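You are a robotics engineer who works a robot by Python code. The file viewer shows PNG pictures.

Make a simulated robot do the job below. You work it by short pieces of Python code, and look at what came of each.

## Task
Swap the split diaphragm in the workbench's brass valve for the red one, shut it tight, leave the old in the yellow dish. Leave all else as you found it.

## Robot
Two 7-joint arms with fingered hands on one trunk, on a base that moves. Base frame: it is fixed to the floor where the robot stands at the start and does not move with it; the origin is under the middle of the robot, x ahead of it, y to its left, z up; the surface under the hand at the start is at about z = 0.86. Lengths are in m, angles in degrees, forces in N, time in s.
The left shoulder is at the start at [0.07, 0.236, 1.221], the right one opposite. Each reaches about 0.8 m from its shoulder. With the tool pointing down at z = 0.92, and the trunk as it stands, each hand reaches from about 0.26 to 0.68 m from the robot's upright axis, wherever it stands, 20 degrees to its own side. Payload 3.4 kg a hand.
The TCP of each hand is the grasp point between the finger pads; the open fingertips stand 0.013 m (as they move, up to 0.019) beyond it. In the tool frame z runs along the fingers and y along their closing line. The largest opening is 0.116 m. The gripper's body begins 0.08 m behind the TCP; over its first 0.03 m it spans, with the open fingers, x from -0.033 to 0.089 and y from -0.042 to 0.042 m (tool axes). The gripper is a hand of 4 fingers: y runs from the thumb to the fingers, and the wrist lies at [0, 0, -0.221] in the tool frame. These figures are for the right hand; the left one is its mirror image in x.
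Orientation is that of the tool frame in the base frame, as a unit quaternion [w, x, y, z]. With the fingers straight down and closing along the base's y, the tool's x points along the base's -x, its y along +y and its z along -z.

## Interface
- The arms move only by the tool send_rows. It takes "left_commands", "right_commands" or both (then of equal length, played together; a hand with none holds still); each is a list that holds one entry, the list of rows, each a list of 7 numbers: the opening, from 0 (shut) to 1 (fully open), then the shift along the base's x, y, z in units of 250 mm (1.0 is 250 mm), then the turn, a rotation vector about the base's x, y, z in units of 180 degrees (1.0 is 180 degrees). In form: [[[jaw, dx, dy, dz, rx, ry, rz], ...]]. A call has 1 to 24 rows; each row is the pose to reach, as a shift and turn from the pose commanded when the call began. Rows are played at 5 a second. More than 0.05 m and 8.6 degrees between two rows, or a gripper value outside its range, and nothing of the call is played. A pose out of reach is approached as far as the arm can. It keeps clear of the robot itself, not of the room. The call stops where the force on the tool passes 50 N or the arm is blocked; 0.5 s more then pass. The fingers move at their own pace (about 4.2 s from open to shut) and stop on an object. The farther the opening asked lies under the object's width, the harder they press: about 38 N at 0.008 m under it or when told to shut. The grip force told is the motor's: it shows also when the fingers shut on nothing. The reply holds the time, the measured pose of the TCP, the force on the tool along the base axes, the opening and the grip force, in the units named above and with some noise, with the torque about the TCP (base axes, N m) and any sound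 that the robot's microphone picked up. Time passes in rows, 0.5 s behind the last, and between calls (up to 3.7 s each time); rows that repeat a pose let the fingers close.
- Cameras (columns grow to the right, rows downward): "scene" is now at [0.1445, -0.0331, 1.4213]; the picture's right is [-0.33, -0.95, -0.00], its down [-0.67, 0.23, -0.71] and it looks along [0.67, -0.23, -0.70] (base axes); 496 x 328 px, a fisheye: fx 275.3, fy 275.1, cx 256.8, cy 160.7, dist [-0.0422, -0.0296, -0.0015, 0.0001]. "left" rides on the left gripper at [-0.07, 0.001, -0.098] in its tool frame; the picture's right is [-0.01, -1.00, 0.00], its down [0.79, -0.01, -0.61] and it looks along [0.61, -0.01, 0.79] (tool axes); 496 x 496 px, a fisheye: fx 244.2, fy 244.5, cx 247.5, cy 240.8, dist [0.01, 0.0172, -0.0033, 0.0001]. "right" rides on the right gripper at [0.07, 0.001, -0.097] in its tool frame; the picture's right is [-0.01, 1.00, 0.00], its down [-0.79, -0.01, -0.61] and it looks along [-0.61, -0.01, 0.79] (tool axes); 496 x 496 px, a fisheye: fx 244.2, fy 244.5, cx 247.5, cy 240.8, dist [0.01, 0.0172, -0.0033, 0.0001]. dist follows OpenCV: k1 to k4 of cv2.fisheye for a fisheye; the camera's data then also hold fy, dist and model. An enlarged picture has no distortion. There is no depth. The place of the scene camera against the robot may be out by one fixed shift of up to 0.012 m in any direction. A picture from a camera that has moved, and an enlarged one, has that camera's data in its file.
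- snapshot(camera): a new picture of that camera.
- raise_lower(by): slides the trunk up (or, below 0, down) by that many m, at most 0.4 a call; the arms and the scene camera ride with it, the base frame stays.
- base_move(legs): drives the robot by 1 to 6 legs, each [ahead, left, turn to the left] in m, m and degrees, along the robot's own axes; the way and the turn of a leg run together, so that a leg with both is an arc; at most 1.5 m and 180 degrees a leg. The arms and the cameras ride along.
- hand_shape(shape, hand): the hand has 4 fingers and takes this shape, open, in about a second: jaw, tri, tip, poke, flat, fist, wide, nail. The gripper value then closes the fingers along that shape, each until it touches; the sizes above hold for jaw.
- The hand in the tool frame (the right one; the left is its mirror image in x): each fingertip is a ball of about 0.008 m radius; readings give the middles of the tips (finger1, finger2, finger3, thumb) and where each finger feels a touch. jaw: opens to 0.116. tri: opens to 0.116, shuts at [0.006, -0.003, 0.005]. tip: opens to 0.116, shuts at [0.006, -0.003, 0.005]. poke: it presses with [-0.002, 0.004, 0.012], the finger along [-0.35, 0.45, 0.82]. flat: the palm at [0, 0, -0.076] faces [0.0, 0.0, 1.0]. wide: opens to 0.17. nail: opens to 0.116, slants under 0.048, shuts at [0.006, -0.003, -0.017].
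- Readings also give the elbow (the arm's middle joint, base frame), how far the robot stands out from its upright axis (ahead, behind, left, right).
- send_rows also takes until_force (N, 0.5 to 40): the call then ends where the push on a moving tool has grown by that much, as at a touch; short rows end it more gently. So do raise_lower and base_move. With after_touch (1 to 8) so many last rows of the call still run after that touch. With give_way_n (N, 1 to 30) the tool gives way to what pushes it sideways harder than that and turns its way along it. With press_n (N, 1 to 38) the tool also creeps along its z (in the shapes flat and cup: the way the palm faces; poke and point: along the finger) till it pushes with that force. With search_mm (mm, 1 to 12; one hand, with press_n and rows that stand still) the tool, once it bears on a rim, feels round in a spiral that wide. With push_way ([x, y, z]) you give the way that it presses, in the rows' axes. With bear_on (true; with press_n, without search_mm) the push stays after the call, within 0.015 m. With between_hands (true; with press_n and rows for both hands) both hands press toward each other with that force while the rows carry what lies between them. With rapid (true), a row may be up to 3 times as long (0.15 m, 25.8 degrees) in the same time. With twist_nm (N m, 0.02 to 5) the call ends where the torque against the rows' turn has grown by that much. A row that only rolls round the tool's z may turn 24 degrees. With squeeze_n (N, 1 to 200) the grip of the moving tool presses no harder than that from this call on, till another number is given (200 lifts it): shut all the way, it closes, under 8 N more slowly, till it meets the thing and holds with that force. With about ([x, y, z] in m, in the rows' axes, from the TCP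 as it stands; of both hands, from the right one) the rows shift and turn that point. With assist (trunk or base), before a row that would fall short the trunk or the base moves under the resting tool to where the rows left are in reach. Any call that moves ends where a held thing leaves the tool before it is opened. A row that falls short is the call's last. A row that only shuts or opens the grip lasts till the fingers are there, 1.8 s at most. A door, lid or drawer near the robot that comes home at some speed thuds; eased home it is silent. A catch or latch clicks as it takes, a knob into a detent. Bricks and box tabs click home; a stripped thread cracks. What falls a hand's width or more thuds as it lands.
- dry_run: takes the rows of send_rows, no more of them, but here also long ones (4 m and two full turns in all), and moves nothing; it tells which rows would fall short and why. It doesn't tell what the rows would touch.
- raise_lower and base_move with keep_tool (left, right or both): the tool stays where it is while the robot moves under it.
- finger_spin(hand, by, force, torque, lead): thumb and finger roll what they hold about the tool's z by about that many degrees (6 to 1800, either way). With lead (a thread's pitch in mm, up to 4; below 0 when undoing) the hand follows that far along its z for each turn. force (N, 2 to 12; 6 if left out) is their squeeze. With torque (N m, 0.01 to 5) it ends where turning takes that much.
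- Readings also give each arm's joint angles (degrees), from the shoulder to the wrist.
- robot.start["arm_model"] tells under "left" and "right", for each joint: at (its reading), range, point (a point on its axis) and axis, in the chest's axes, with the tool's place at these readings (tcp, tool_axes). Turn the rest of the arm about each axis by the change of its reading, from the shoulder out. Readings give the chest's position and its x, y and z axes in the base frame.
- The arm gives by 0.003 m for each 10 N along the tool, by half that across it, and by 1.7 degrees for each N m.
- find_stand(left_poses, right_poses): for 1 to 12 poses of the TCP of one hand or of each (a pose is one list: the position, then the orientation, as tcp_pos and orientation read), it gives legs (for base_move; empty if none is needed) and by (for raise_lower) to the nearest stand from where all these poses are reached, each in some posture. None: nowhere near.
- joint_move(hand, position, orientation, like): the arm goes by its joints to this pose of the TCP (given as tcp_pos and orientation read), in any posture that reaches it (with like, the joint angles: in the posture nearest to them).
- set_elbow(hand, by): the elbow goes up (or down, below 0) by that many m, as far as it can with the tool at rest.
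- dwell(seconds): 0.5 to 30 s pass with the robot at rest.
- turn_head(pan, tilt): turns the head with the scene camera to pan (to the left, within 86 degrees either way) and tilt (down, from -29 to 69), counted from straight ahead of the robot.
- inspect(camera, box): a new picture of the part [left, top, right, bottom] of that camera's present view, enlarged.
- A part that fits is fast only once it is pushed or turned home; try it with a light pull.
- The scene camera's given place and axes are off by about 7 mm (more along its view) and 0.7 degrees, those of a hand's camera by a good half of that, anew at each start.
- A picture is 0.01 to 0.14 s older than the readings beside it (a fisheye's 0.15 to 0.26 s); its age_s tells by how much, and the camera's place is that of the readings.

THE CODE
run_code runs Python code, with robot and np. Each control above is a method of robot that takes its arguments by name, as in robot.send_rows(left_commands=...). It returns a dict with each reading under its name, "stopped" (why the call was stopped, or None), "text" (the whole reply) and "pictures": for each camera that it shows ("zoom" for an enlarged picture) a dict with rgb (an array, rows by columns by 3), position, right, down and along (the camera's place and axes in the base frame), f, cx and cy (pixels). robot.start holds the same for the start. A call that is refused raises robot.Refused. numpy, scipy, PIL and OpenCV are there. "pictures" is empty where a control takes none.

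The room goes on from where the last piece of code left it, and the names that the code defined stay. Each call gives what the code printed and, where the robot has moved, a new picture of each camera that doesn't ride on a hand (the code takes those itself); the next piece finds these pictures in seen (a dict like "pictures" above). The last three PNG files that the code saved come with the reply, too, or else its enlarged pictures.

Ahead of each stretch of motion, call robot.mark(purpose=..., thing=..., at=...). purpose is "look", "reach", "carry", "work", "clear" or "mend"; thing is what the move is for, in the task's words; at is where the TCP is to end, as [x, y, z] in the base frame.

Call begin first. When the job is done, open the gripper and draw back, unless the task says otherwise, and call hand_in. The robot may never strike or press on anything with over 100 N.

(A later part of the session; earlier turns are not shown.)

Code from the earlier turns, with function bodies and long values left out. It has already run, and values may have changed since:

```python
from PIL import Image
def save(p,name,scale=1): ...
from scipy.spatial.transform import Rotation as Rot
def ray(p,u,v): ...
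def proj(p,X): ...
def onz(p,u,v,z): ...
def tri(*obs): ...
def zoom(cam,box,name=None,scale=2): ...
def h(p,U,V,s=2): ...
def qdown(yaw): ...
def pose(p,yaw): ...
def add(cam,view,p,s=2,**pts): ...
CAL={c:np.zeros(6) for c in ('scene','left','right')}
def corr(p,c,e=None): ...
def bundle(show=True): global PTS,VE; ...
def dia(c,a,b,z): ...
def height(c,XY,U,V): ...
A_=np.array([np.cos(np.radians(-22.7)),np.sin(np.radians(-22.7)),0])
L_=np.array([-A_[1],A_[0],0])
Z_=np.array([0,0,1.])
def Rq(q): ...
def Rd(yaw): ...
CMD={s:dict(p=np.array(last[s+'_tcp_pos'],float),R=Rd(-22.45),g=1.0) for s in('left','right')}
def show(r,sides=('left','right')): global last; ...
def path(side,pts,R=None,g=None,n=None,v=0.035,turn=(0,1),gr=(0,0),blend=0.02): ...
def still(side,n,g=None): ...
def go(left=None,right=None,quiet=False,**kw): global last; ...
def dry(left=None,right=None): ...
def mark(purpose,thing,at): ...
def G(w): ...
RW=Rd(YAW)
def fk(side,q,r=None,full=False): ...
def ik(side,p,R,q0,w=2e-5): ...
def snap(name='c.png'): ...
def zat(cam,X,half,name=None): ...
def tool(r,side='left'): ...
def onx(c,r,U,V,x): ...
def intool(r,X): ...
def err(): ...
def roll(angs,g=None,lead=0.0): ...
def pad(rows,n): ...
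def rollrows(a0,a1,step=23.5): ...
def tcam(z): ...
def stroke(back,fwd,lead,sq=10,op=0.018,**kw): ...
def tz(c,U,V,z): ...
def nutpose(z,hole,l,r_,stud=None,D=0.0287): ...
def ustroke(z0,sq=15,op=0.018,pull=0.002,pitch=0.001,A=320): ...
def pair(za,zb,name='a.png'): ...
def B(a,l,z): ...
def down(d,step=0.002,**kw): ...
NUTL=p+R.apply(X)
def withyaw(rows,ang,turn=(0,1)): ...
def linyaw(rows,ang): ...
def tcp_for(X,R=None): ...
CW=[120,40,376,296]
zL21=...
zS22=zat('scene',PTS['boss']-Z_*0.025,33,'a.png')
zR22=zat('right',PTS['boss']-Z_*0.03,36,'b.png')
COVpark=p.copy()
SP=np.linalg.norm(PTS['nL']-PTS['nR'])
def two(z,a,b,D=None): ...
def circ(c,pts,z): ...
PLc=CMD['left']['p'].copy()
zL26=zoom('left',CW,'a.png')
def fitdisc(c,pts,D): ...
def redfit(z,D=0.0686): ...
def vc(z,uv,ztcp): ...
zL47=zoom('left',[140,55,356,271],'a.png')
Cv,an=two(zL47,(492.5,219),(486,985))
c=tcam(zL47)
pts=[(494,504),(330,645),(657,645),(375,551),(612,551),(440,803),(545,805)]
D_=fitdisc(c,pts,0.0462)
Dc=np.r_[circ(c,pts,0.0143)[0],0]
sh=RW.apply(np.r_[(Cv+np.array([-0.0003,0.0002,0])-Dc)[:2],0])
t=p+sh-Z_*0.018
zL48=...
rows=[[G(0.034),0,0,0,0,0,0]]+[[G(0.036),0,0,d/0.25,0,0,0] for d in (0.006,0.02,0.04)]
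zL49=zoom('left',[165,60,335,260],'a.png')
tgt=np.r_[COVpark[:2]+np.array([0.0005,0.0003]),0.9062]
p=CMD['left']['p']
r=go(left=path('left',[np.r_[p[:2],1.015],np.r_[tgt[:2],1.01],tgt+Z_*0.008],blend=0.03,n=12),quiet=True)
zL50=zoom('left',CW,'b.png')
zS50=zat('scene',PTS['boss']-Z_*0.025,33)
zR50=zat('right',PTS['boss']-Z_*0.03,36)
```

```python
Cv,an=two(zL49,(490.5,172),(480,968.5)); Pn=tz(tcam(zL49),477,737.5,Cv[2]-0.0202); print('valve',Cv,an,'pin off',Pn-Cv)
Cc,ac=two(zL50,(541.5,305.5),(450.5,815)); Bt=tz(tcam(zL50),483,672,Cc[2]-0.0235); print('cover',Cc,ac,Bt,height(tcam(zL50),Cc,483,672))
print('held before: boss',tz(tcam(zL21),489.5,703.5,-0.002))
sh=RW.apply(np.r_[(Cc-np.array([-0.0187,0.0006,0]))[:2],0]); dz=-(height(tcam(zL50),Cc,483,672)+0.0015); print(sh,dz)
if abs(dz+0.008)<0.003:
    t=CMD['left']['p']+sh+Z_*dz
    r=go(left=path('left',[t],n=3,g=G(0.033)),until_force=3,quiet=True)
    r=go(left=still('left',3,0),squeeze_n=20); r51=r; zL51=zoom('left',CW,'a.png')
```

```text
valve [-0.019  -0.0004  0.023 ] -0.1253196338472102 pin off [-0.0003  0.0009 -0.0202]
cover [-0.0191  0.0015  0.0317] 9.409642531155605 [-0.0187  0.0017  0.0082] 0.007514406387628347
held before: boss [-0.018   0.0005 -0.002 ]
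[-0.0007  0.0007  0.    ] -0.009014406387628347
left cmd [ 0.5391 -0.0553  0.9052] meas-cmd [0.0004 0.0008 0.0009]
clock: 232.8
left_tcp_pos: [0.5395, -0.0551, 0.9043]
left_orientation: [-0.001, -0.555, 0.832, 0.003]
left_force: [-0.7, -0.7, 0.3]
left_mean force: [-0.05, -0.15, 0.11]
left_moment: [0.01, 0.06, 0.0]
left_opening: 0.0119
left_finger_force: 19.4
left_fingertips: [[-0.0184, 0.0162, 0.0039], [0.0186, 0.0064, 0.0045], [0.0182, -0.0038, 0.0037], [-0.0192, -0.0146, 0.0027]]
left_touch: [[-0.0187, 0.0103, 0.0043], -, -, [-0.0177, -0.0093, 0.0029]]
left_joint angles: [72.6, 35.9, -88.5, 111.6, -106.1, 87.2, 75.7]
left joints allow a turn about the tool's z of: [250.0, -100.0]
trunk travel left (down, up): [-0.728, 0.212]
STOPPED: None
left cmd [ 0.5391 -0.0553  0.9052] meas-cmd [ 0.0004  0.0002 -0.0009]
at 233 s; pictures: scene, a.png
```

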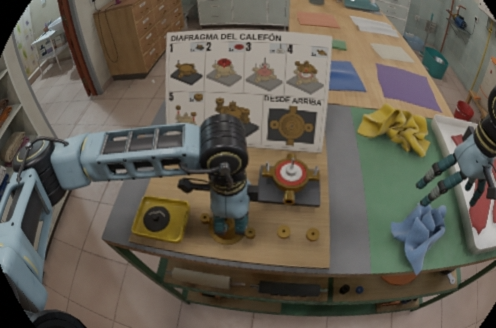

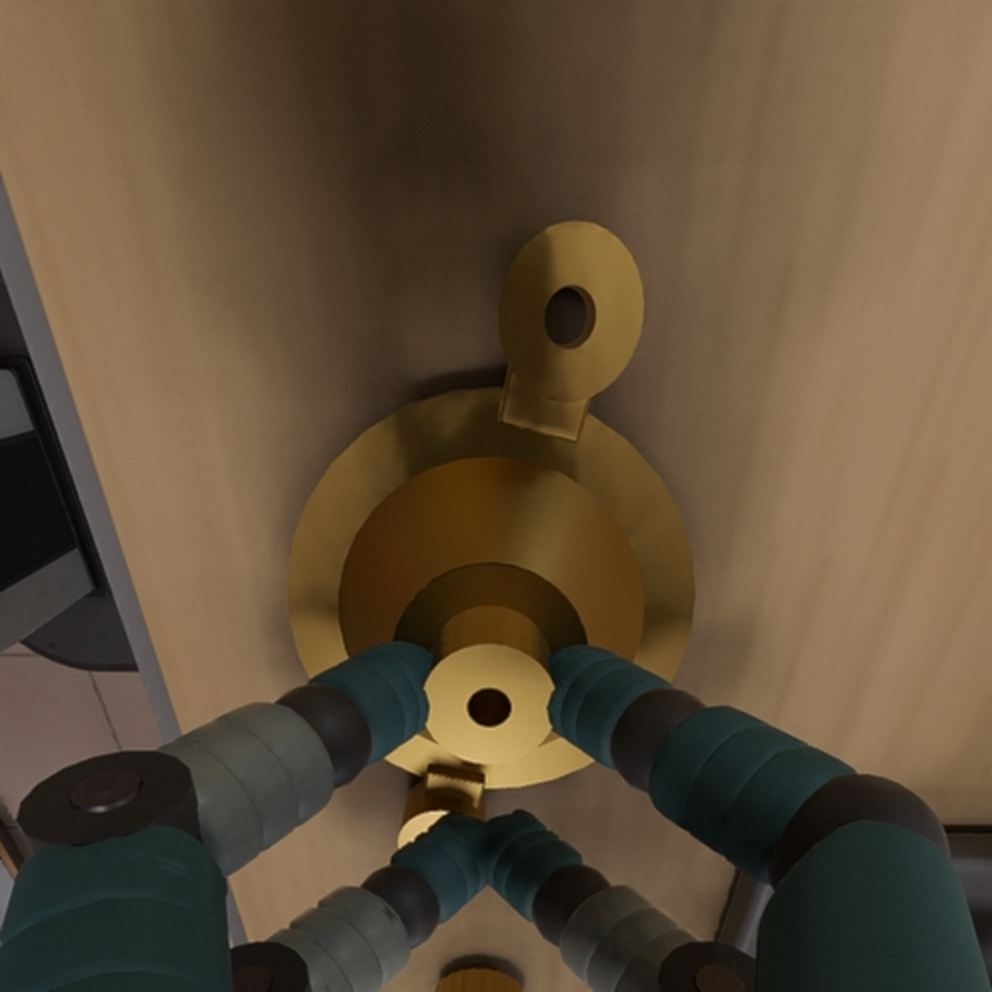

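```python
c=tcam(zL51); E=tz(c,570.5,317,0.0215); Bo=tz(c,489,707,-0.0027); d=Bo-E; ang=np.degrees(np.arctan2(d[1],d[0])); print(E,Bo,np.linalg.norm(d[:2]),ang)
RC=Rot.from_euler('z',ang+0.15,degrees=True)*RW
VCc=np.array([0.5972,-0.2160,0])+RW.apply([-0.019,0,0])   # valve centre in commanded coordinates
t=VCc-RC.apply(np.r_[Bo[:2],0]); t[2]=1.002; print(t)
mark('carry','cover of the brass valve',np.r_[t[:2],0.966])
p=CMD['left']['p']
r=go(left=path('left',[np.r_[p[:2],1.045],np.r_[t[:2],1.045],t],R=RC,blend=0.04,n=19,turn=(0.15,0.8))); r52=r
zL52=zoom('left',[140,45,356,261],'a.png'); zS52=zat('scene',PTS['boss'],36,'b.png'); zR52=zat('right',PTS['boss'],45,'c.png')
```

```text
[-0.0696 -0.0108  0.0215] [-0.0178  0.0006 -0.0027] 0.05310113710026158 12.472980108847215
[ 0.602  -0.2161  1.002 ]
clock: 237.0
left_tcp_pos: [0.6026, -0.2163, 1.0014]
left_orientation: [-0.001, -0.641, 0.767, 0.004]
left_force: [0.2, 0.2, -4.0]
left_moment: [-0.03, -0.03, 0.01]
left_opening: 0.0118
left_finger_force: 20.2
left_fingertips: [[-0.0184, 0.0162, 0.0039], [0.0186, 0.0064, 0.0045], [0.0182, -0.0038, 0.0037], [-0.0175, -0.0143, 0.0021]]
left_touch: [[-0.0185, 0.0118, 0.0031], -, -, [-0.0183, -0.0096, 0.0028]]
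left_joint angles: [85.9, 0.7, -82.6, 61.5, -97.0, 94.6, 72.5]
left joints allow a turn about the tool's z of: [240.0, -100.0]
trunk travel left (down, up): [-0.728, 0.212]
STOPPED: None
left cmd [ 0.602  -0.2161  1.002 ] meas-cmd [ 0.0006 -0.0002 -0.0006]
at 237 s; pictures: scene, a.png, b.png, c.png
```

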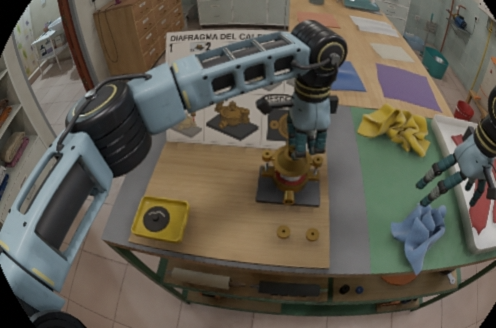

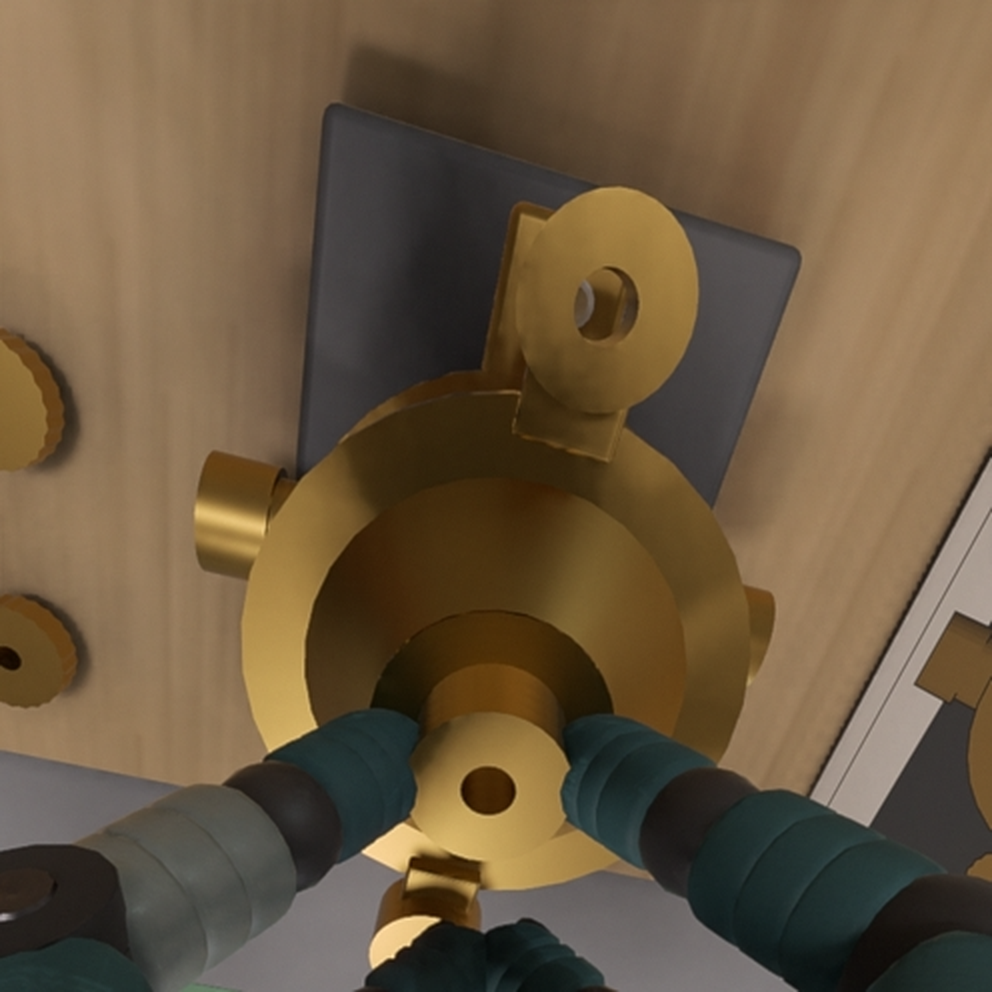

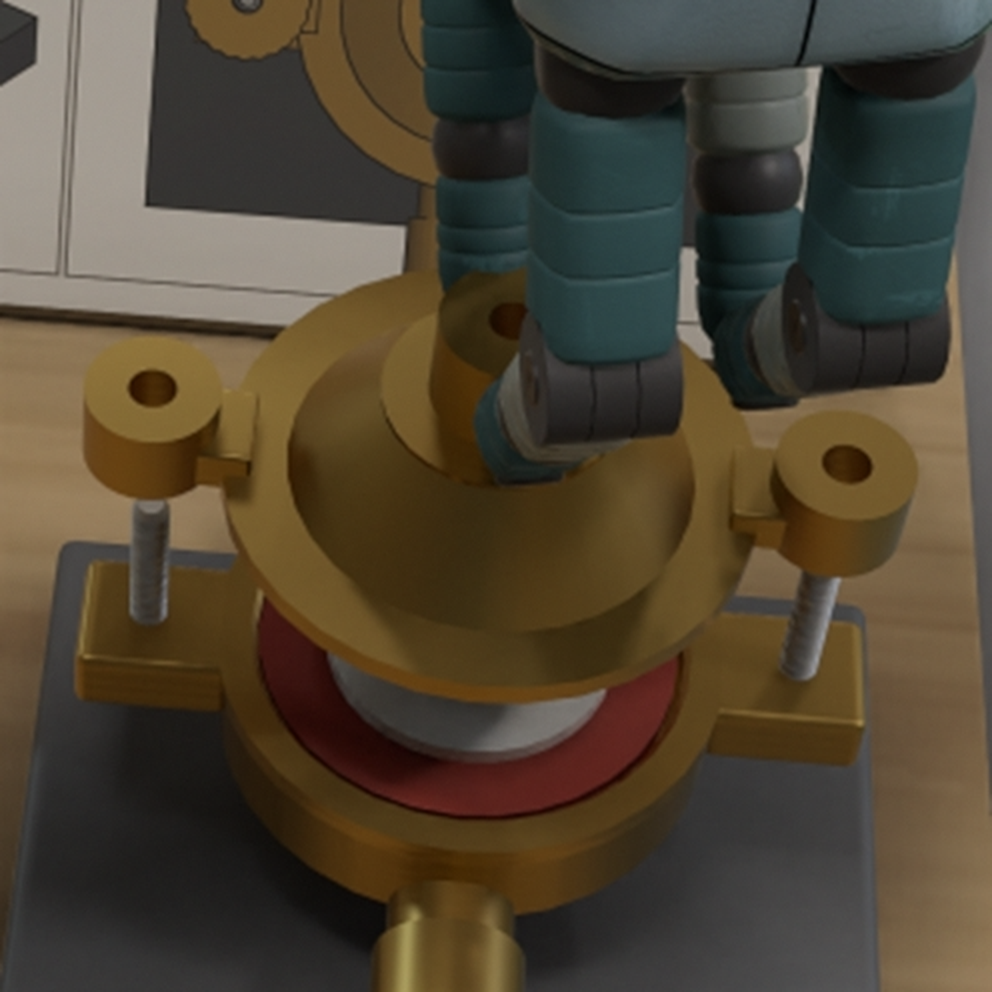

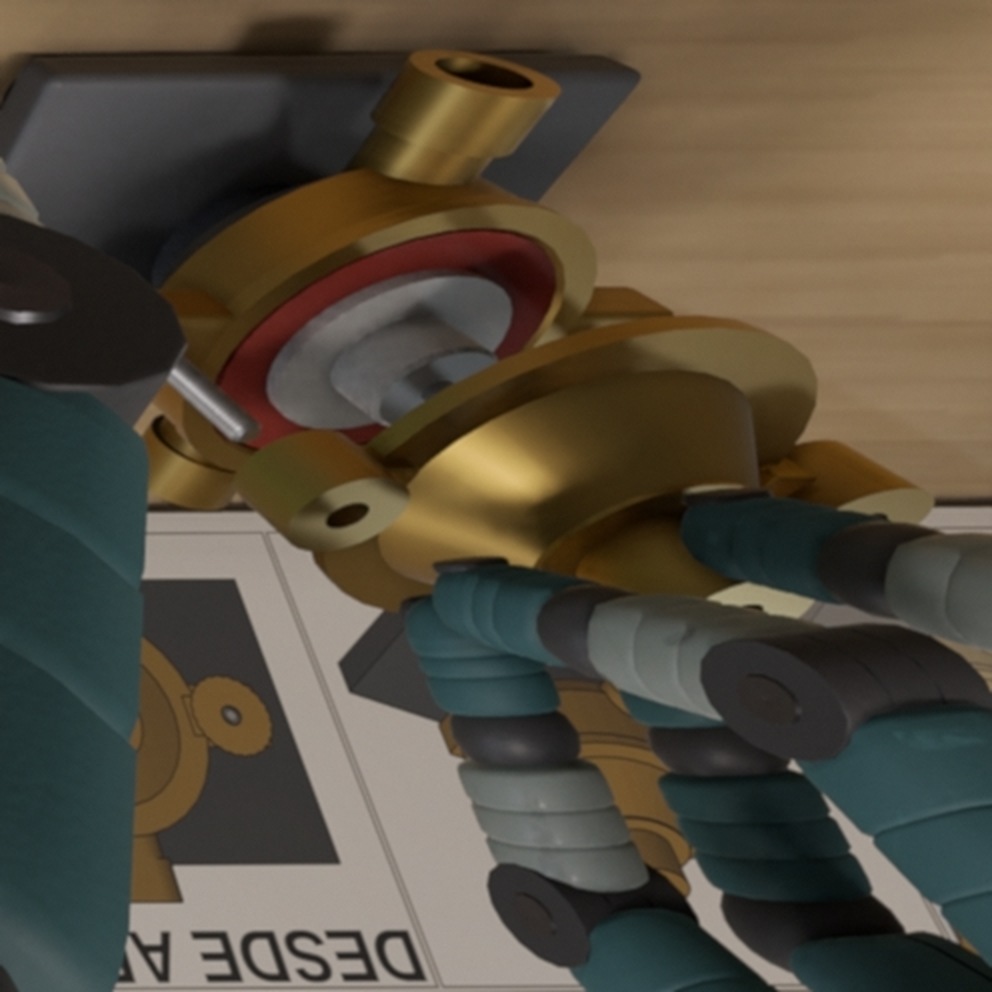

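```python
zn=zoom('left',[226,60,306,140],'a.png'); zs2=zat('scene',PTS['nR']+Z_*0.005,16,'b.png'); zr2=zat('right',PTS['nR']+Z_*0.01,22,'c.png')
c=tcam(zL52); E=tz(c,606,303,0.0215); Bo=tz(c,488.5,790,-0.0027); d=Bo-E; print(E,Bo,np.linalg.norm(d[:2]),np.degrees(np.arctan2(d[1],d[0])))
S=tz(c,571,303,1.0015-0.958); a,b=tz(c,350,107,0.117),tz(c,780,240,0.117); d=b-a; av=np.degrees(np.arctan2(d[1],d[0]))+90; print('stud',S,'valve yaw',av)
c2=tcam(zL48); a,b=tz(c2,250,149,0.061),tz(c2,750,156,0.061); d=b-a; print('ref yaw',np.degrees(np.arctan2(d[1],d[0]))+90, two(zL48,(502.5,287),(491.5,957)))
print('flange',fitdisc(c,[(242,630),(749,630),(330,450),(430,398),(680,470),(420,884),(560,884)],0.0822))
```

```text
[-0.0696 -0.0128  0.0215] [-0.0178  0.0005 -0.0027] 0.05355858539473494 14.400048966871566
stud [-0.0693 -0.0104  0.0435] valve yaw 12.028254627975102
ref yaw -0.22812275806211346 (array([-0.0199, -0.0003, -0.0138]), np.float64(-0.06339854294348961))
flange [-0.0187 -0.0004  0.0289]
at 237 s; pictures: a.png, b.png, c.png
```

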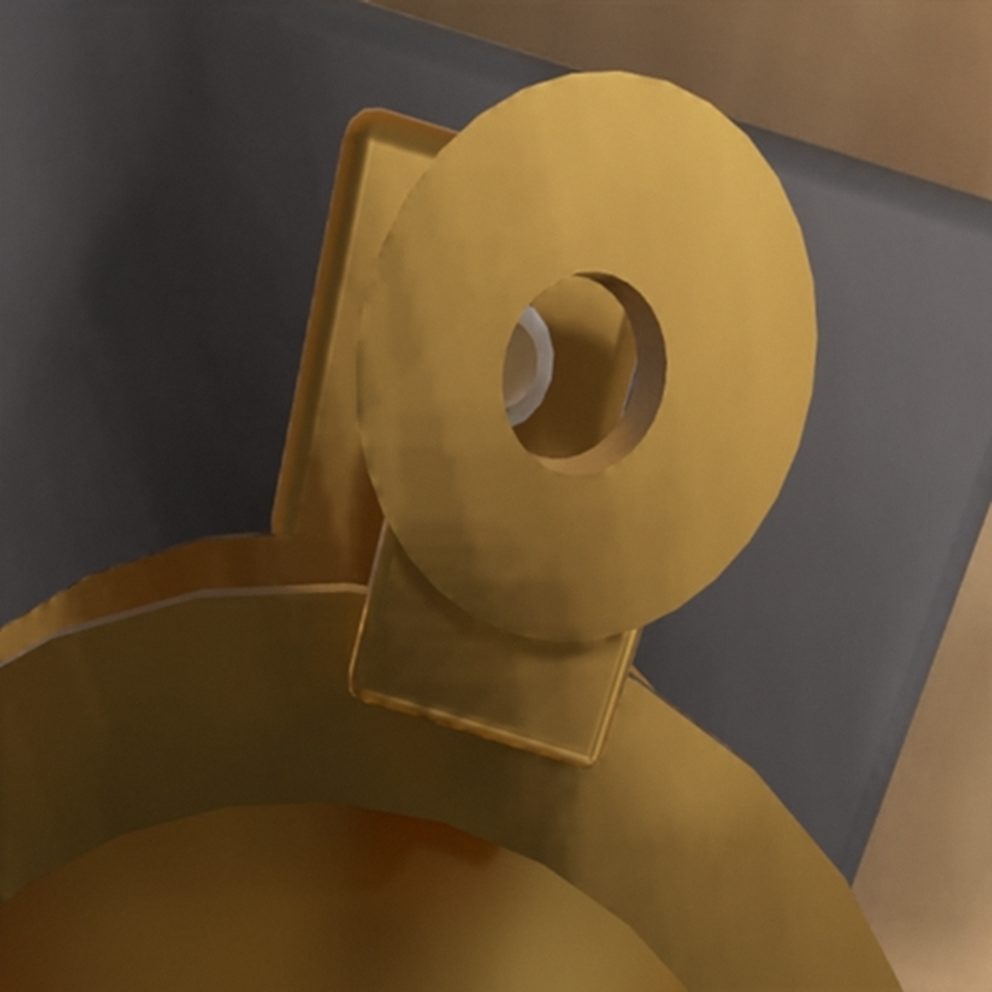

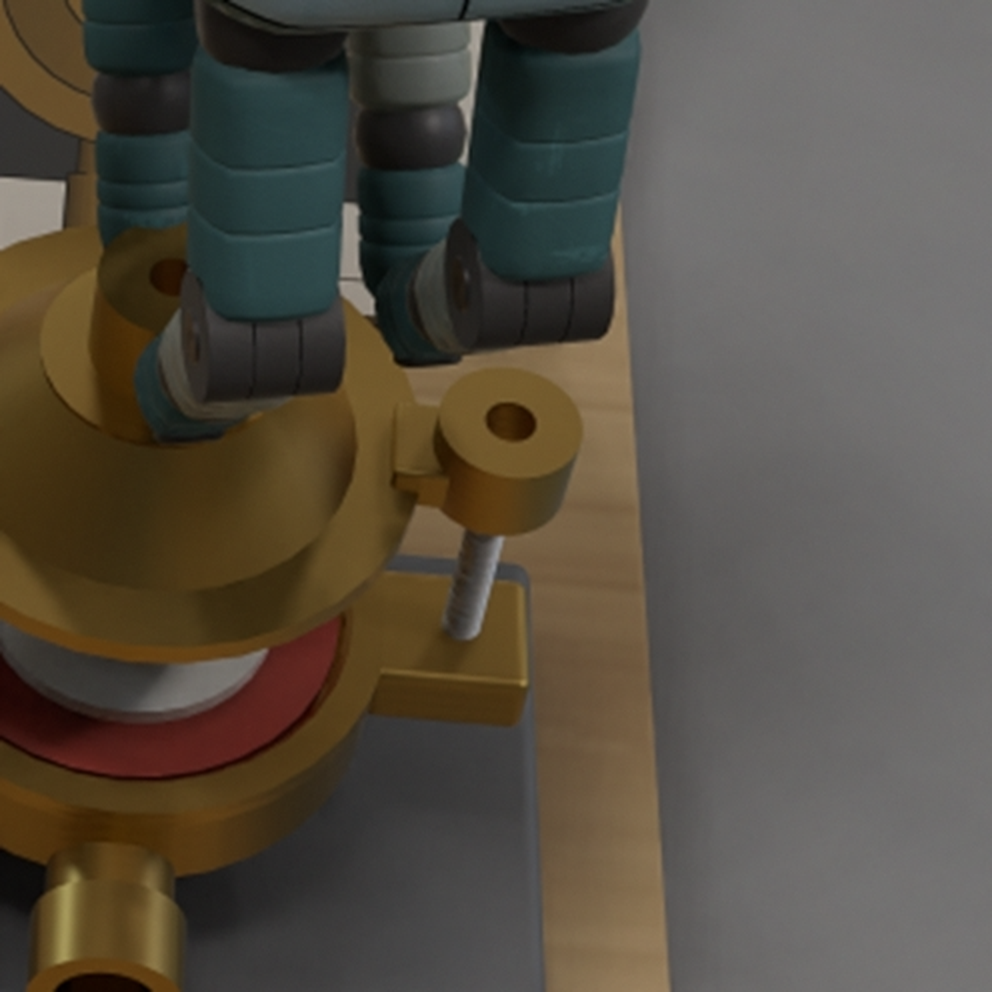

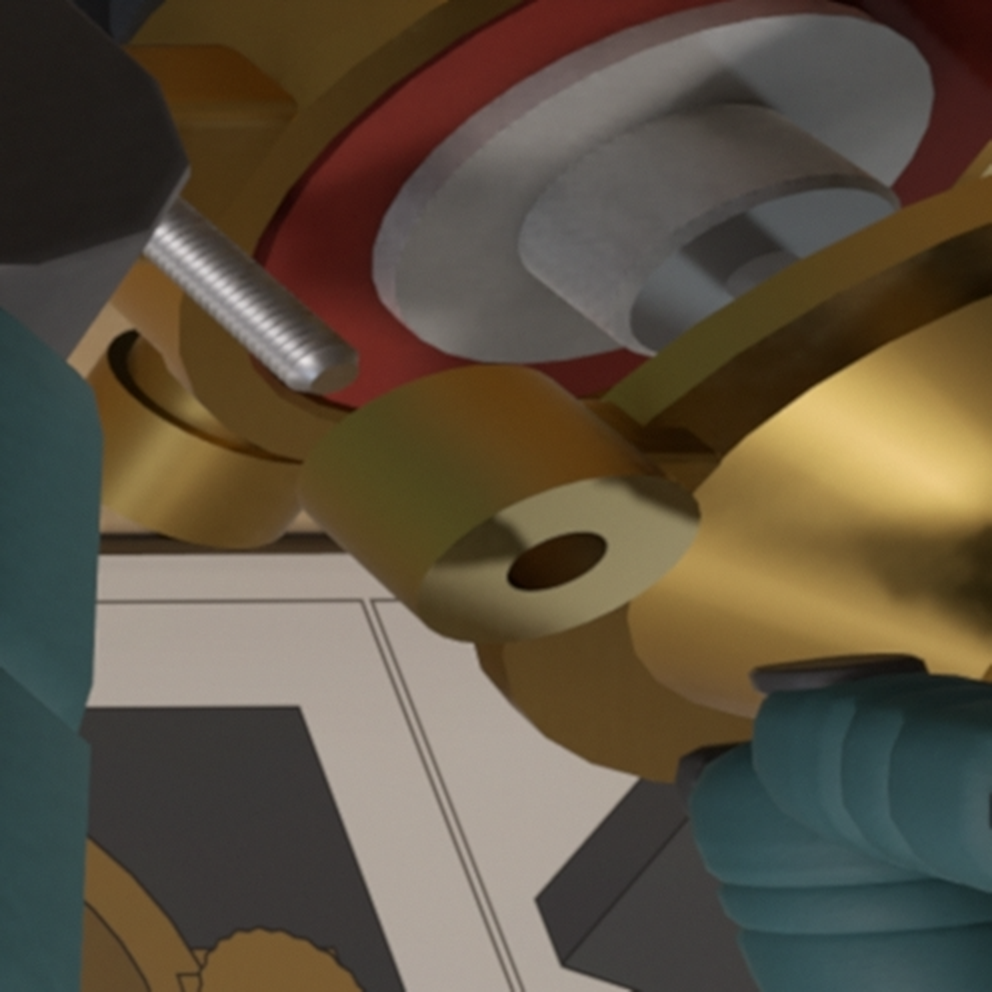

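```python
c=tcam(zn); Eb=tz(c,563,366.5,0.035); Et=tz(c,584,373,0.0215); S=tz(c,497,365,0.0445); print(Et,Eb,S)
Rn=CMD['left']['R']; eN=Rn.apply((Eb-S)*np.array([1,1,0])); print('near ear - stud (a,l)',eN@A_,eN@L_)
cs=corr(zs2,CAL['scene']); cr=corr(zr2,CAL['right'])
def pinto(c,uv,X):
    o,d=ray(*h(c,*uv)); q=dict(c); q['position']=o+(X-(o+((X-o)@d)*d)); return q
SR=np.r_[PTS['nR'][:2],0.9585]
cs=pinto(cs,(461,627),np.r_[SR[:2],0.9303]); cr=pinto(cr,(333,373),SR)
X,e=tri(h(cs,511,422),h(cr,558,561)); eF=X-SR; print('far ear - stud',eF@A_,eF@L_,eF[2],e)
cs=pinto(corr(zS52,CAL['scene']),(148,613),np.r_[PTS['nL'][:2],0.9303]); 
for z in (0.980,0.981): X=onz(*h(cs,152.5,388),z)-PTS['nL']; print(z,X@A_,X@L_)
```

```text
[-0.0693 -0.0129  0.0215] [-0.0693 -0.0133  0.035 ] [-0.0692 -0.0106  0.0445]
near ear - stud (a,l) 0.0026012708877218888 0.0007002794817025651
far ear - stud -0.0008762962129723559 0.0005618875167870603 0.02455122693319467 [0.0003, 0.0003]
0.98 0.00567703856932368 0.0006045238380193905
0.981 0.004813558739359907 0.0005423699798707667
at 237 s; pictures: none, as the robot has not moved
```

```python
def adjust(da,dl,dyaw,dz,n=3,**kw):
    c=CMD['left']; Rz=Rot.from_euler('z',dyaw,degrees=True); b=c['R'].apply([-0.018,0.0003,0])
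    t=c['p']+b-Rz.apply(b)+A_*da+L_*dl+Z_*dz
    return go(left=path('left',[t],R=Rz*c['R'],n=n),**kw)
r=adjust(-0.0011,-0.0005,2.3,-0.0055,quiet=True); r53=r
zn=zoom('left',[226,60,306,140],'a.png'); zs2=zat('scene',PTS['nR']+Z_*0.005,16,'b.png'); zr2=zat('right',PTS['nR']+Z_*0.01,22,'c.png'); print(r['left_force'],r['left_tcp_pos'])
```

```text
left cmd [ 0.6015 -0.2162  0.9965] meas-cmd [ 0.0008  0.0009 -0.0002]
[-0.9, -0.5, -3.6] [0.6023, -0.2153, 0.9963]
at 238 s; pictures: scene, a.png, b.png, c.png
```

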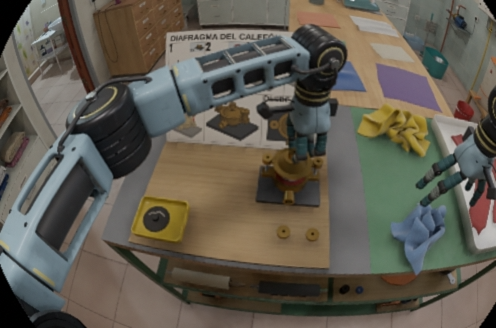

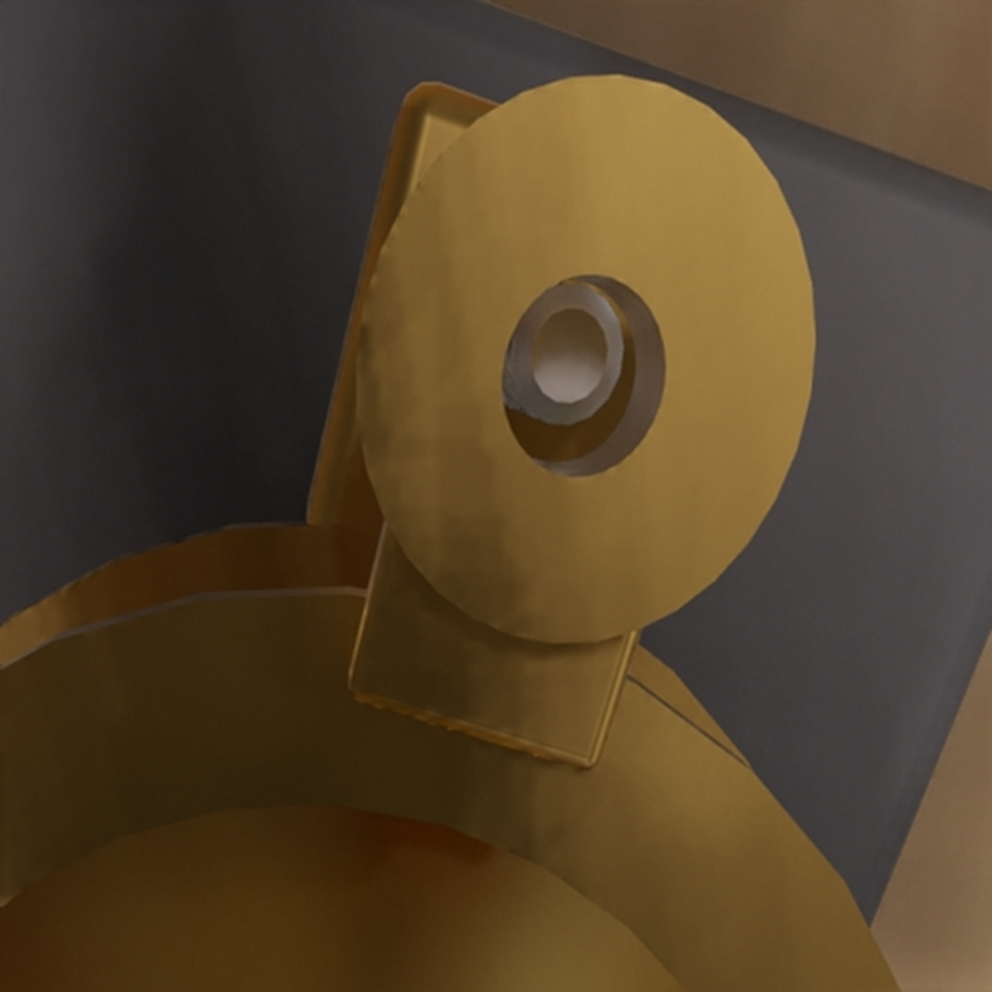

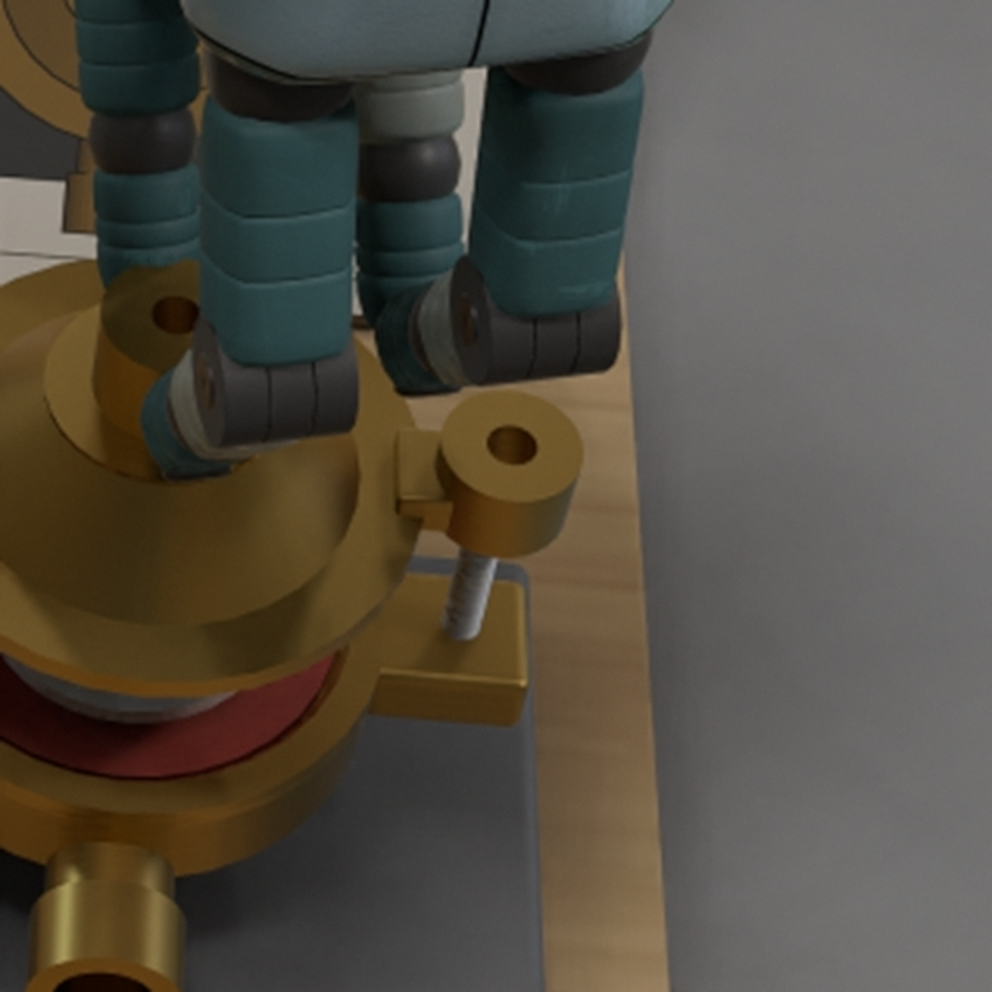

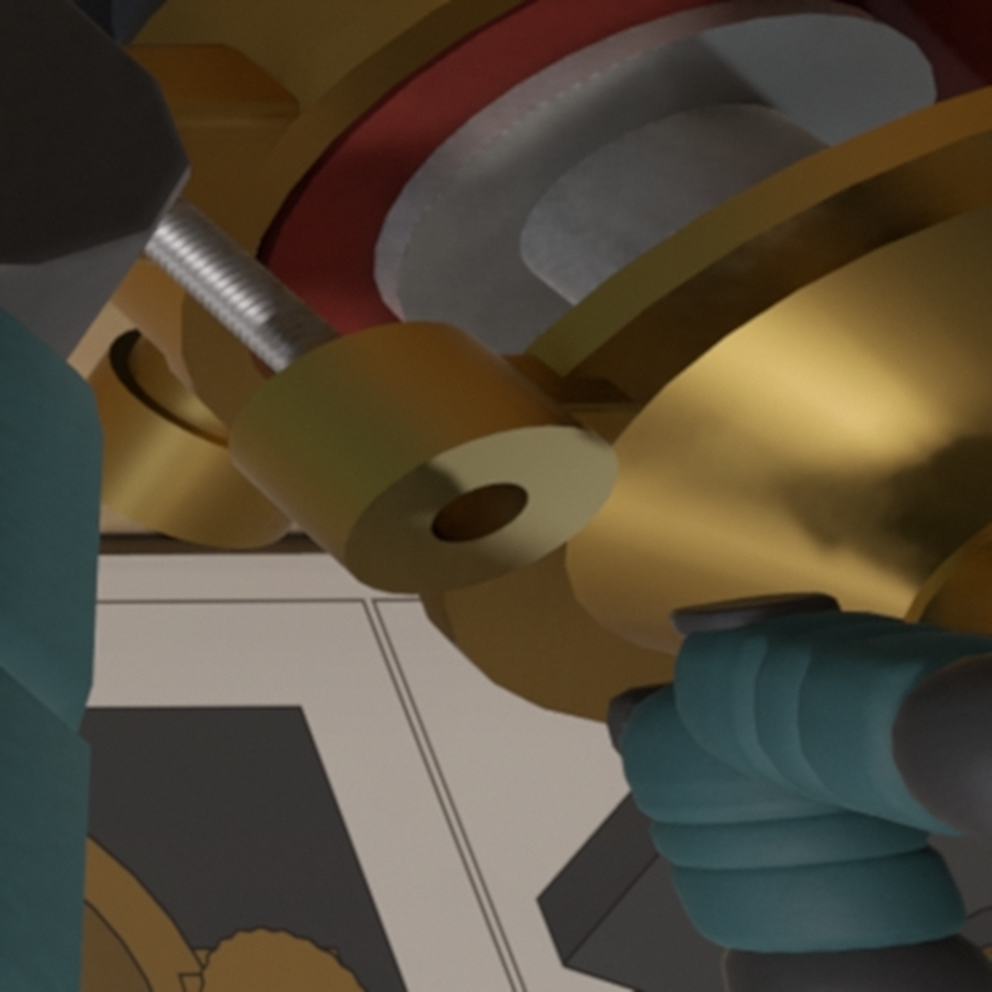

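```python
c=tcam(zn); Eb=tz(c,562,370,0.035); S=tz(c,569,355,0.0385)
eN=CMD['left']['R'].apply((Eb-S)*np.array([1,1,0])); print('near',eN@A_,eN@L_)
cs=pinto(corr(zs2,CAL['scene']),(461,627),np.r_[SR[:2],0.9303]); cr=pinto(corr(zr2,CAL['right']),(334,373),SR)
X,e=tri(h(cs,511.5,445),h(cr,479.5,512)); eF=X-SR; print('far',eF@A_,eF@L_,eF[2],e)
m=-(eN+eF)/2; dy=np.degrees((eN-eF)@A_/SP); print(m@A_,m@L_,dy)
if max(abs(m@A_),abs(m@L_))<0.0015:
    c=CMD['left']; p=c['p']; sh=A_*(m@A_-0.0003)+L_*(m@L_+0.0001)
    rows=path('left',[p+sh-Z_*0.0005,p+sh-Z_*0.034],n=16,blend=0.0005,R=Rot.from_euler('z',dy*0.7,degrees=True)*c['R'],turn=(0,0.12))
    r=go(left=rows,until_force=6); r54=r
    zL54=zoom('left',CW,'a.png'); zS54=zat('scene',PTS['boss']-Z_*0.02,38,'b.png'); zR54=zat('right',PTS['boss']-Z_*0.03,36,'c.png')
```

```text
near -0.000507890715752031 -0.0007524361499259902
far 4.523672985981702e-05 -0.0005687341526374722 0.017950507165352292 [0.0001, 0.0001]
0.000231326992946107 0.0006605851512817312 -0.30183513879961343
clock: 241.9
left_tcp_pos: [0.6031, -0.2154, 0.9648]
left_orientation: [0.0, -0.657, 0.754, 0.001]
left_force: [0.8, 0.9, -2.6]
left_moment: [-0.03, 0.02, -0.02]
left_opening: 0.0112
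left_finger_force: 19.9
left_fingertips: [[-0.0186, 0.0152, 0.0044], [0.0186, 0.0064, 0.0045], [0.0182, -0.0038, 0.0037], [-0.019, -0.0148, 0.0041]]
left_touch: [[-0.019, 0.0103, 0.004], -, -, [-0.018, -0.01, 0.0047]]
left_joint angles: [82.5, 1.0, -84.8, 61.8, -99.0, 90.9, 75.0]
left joints allow a turn about the tool's z of: [240.0, -100.0]
trunk travel left (down, up): [-0.728, 0.212]
stopped in row 16 (left hand): the force on the tool changed by as much as was asked; the commanded pose now lies on the row's line, as far along as the tool got
STOPPED: stopped in row 16 (left hand): the force on the tool changed by as much as was asked; the commanded pose now lies on the row's line, as far along as the tool got
left cmd [ 0.6031 -0.2154  0.9648] meas-cmd [0. 0. 0.]
at 242 s; pictures: scene, a.png, b.png, c.png
```

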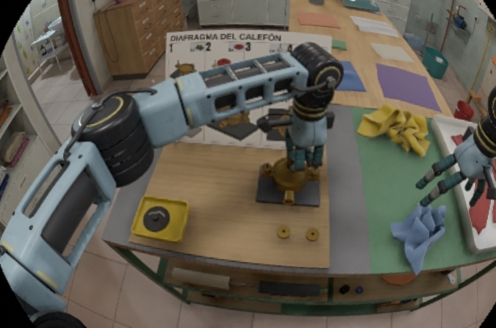

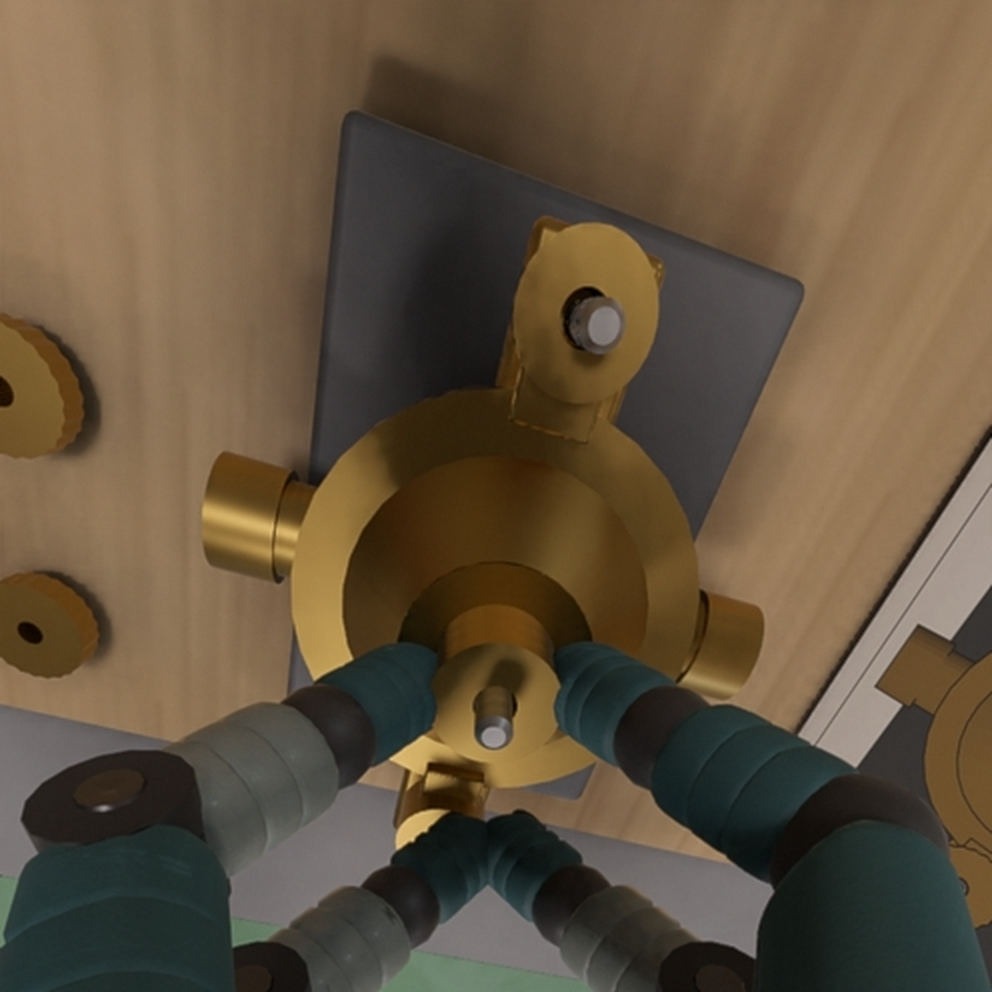

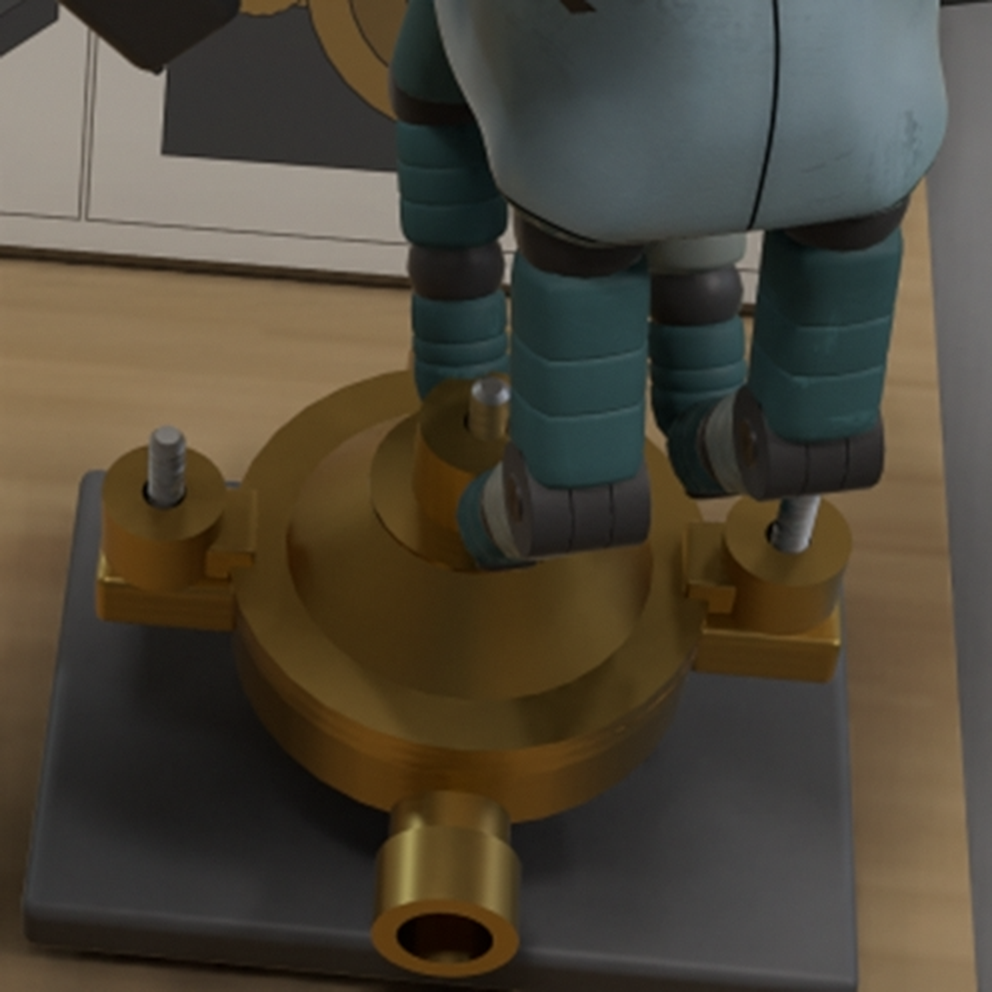

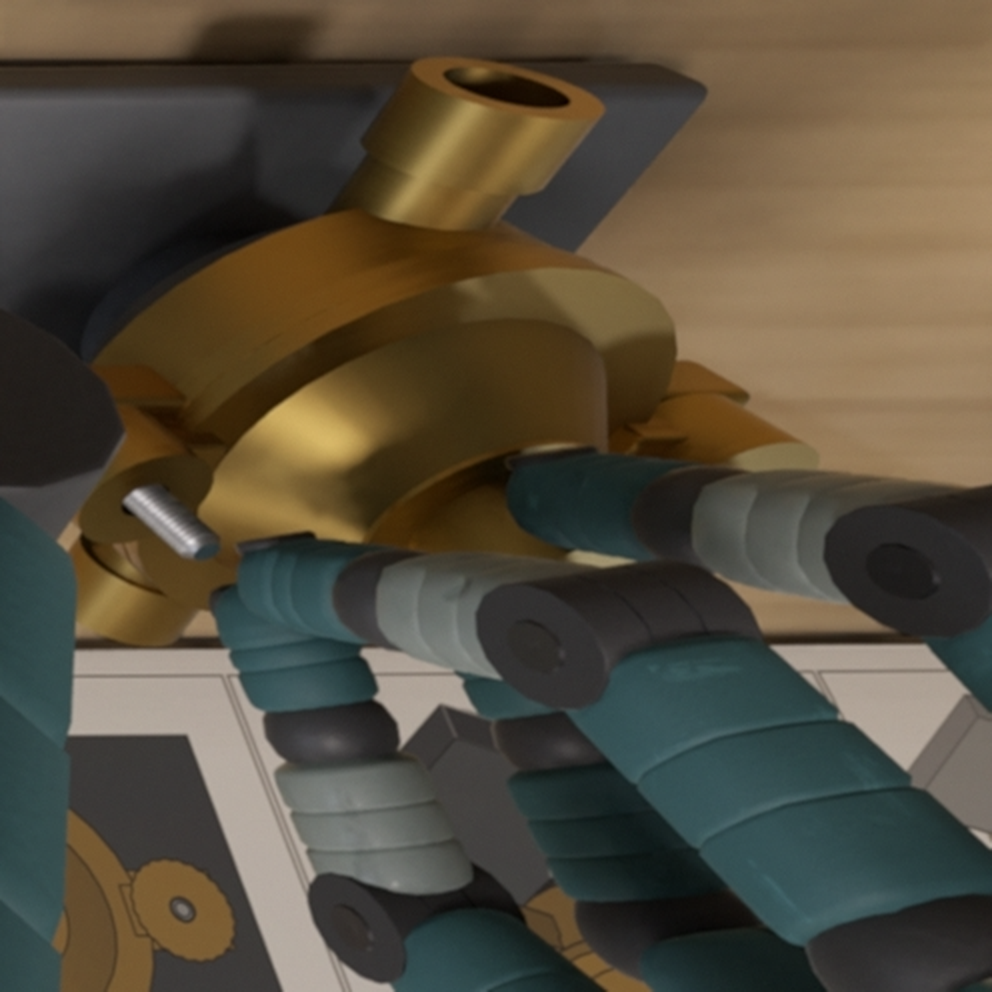

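```python
p=CMD['left']['p']
mark('work','cover of the brass valve',p-Z_*0.003)
r=down(0.003,step=0.0015,quiet=True); print(r['left_force'],r['left_tcp_pos'])
mark('clear','cover of the brass valve',p+Z_*0.025)
rows=[[G(0.034),0,0,0.002/0.25,0,0,0]]*5+[[G(0.034),0,0,d/0.25,0,0,0] for d in (0.008,0.018,0.03)]
r=go(left=rows,quiet=True); r55=r; zL55=zoom('left',CW,'a.png')
tgt=np.r_[NUTL[:2],0.8845]-np.array([0.0003,0.0005,0])
mark('reach','left nut of the brass valve',tgt)
p=CMD['left']['p']; RN=Rd(100)
r=go(left=path('left',[p+Z_*0.015,np.r_[tgt[:2],1.0],tgt+Z_*0.018],R=RN,blend=0.04,n=11,g=G(0.022),gr=(0.2,0.2)),quiet=True); r56=r
zL56=zoom('left',[175,140,335,300],'b.png')
```

```text
left cmd [ 0.6031 -0.2154  0.9618] meas-cmd [-0.0019 -0.0009  0.0023]
[1.1, -0.6, 2.7] [0.6012, -0.2163, 0.9641]
left cmd [ 0.6031 -0.2154  0.9918] meas-cmd [-0.0006 -0.0005  0.0005]
left cmd [ 0.4959 -0.1477  0.9025] meas-cmd [-0.0002  0.0005 -0.0001]
at 248 s; pictures: scene, a.png, b.png
```

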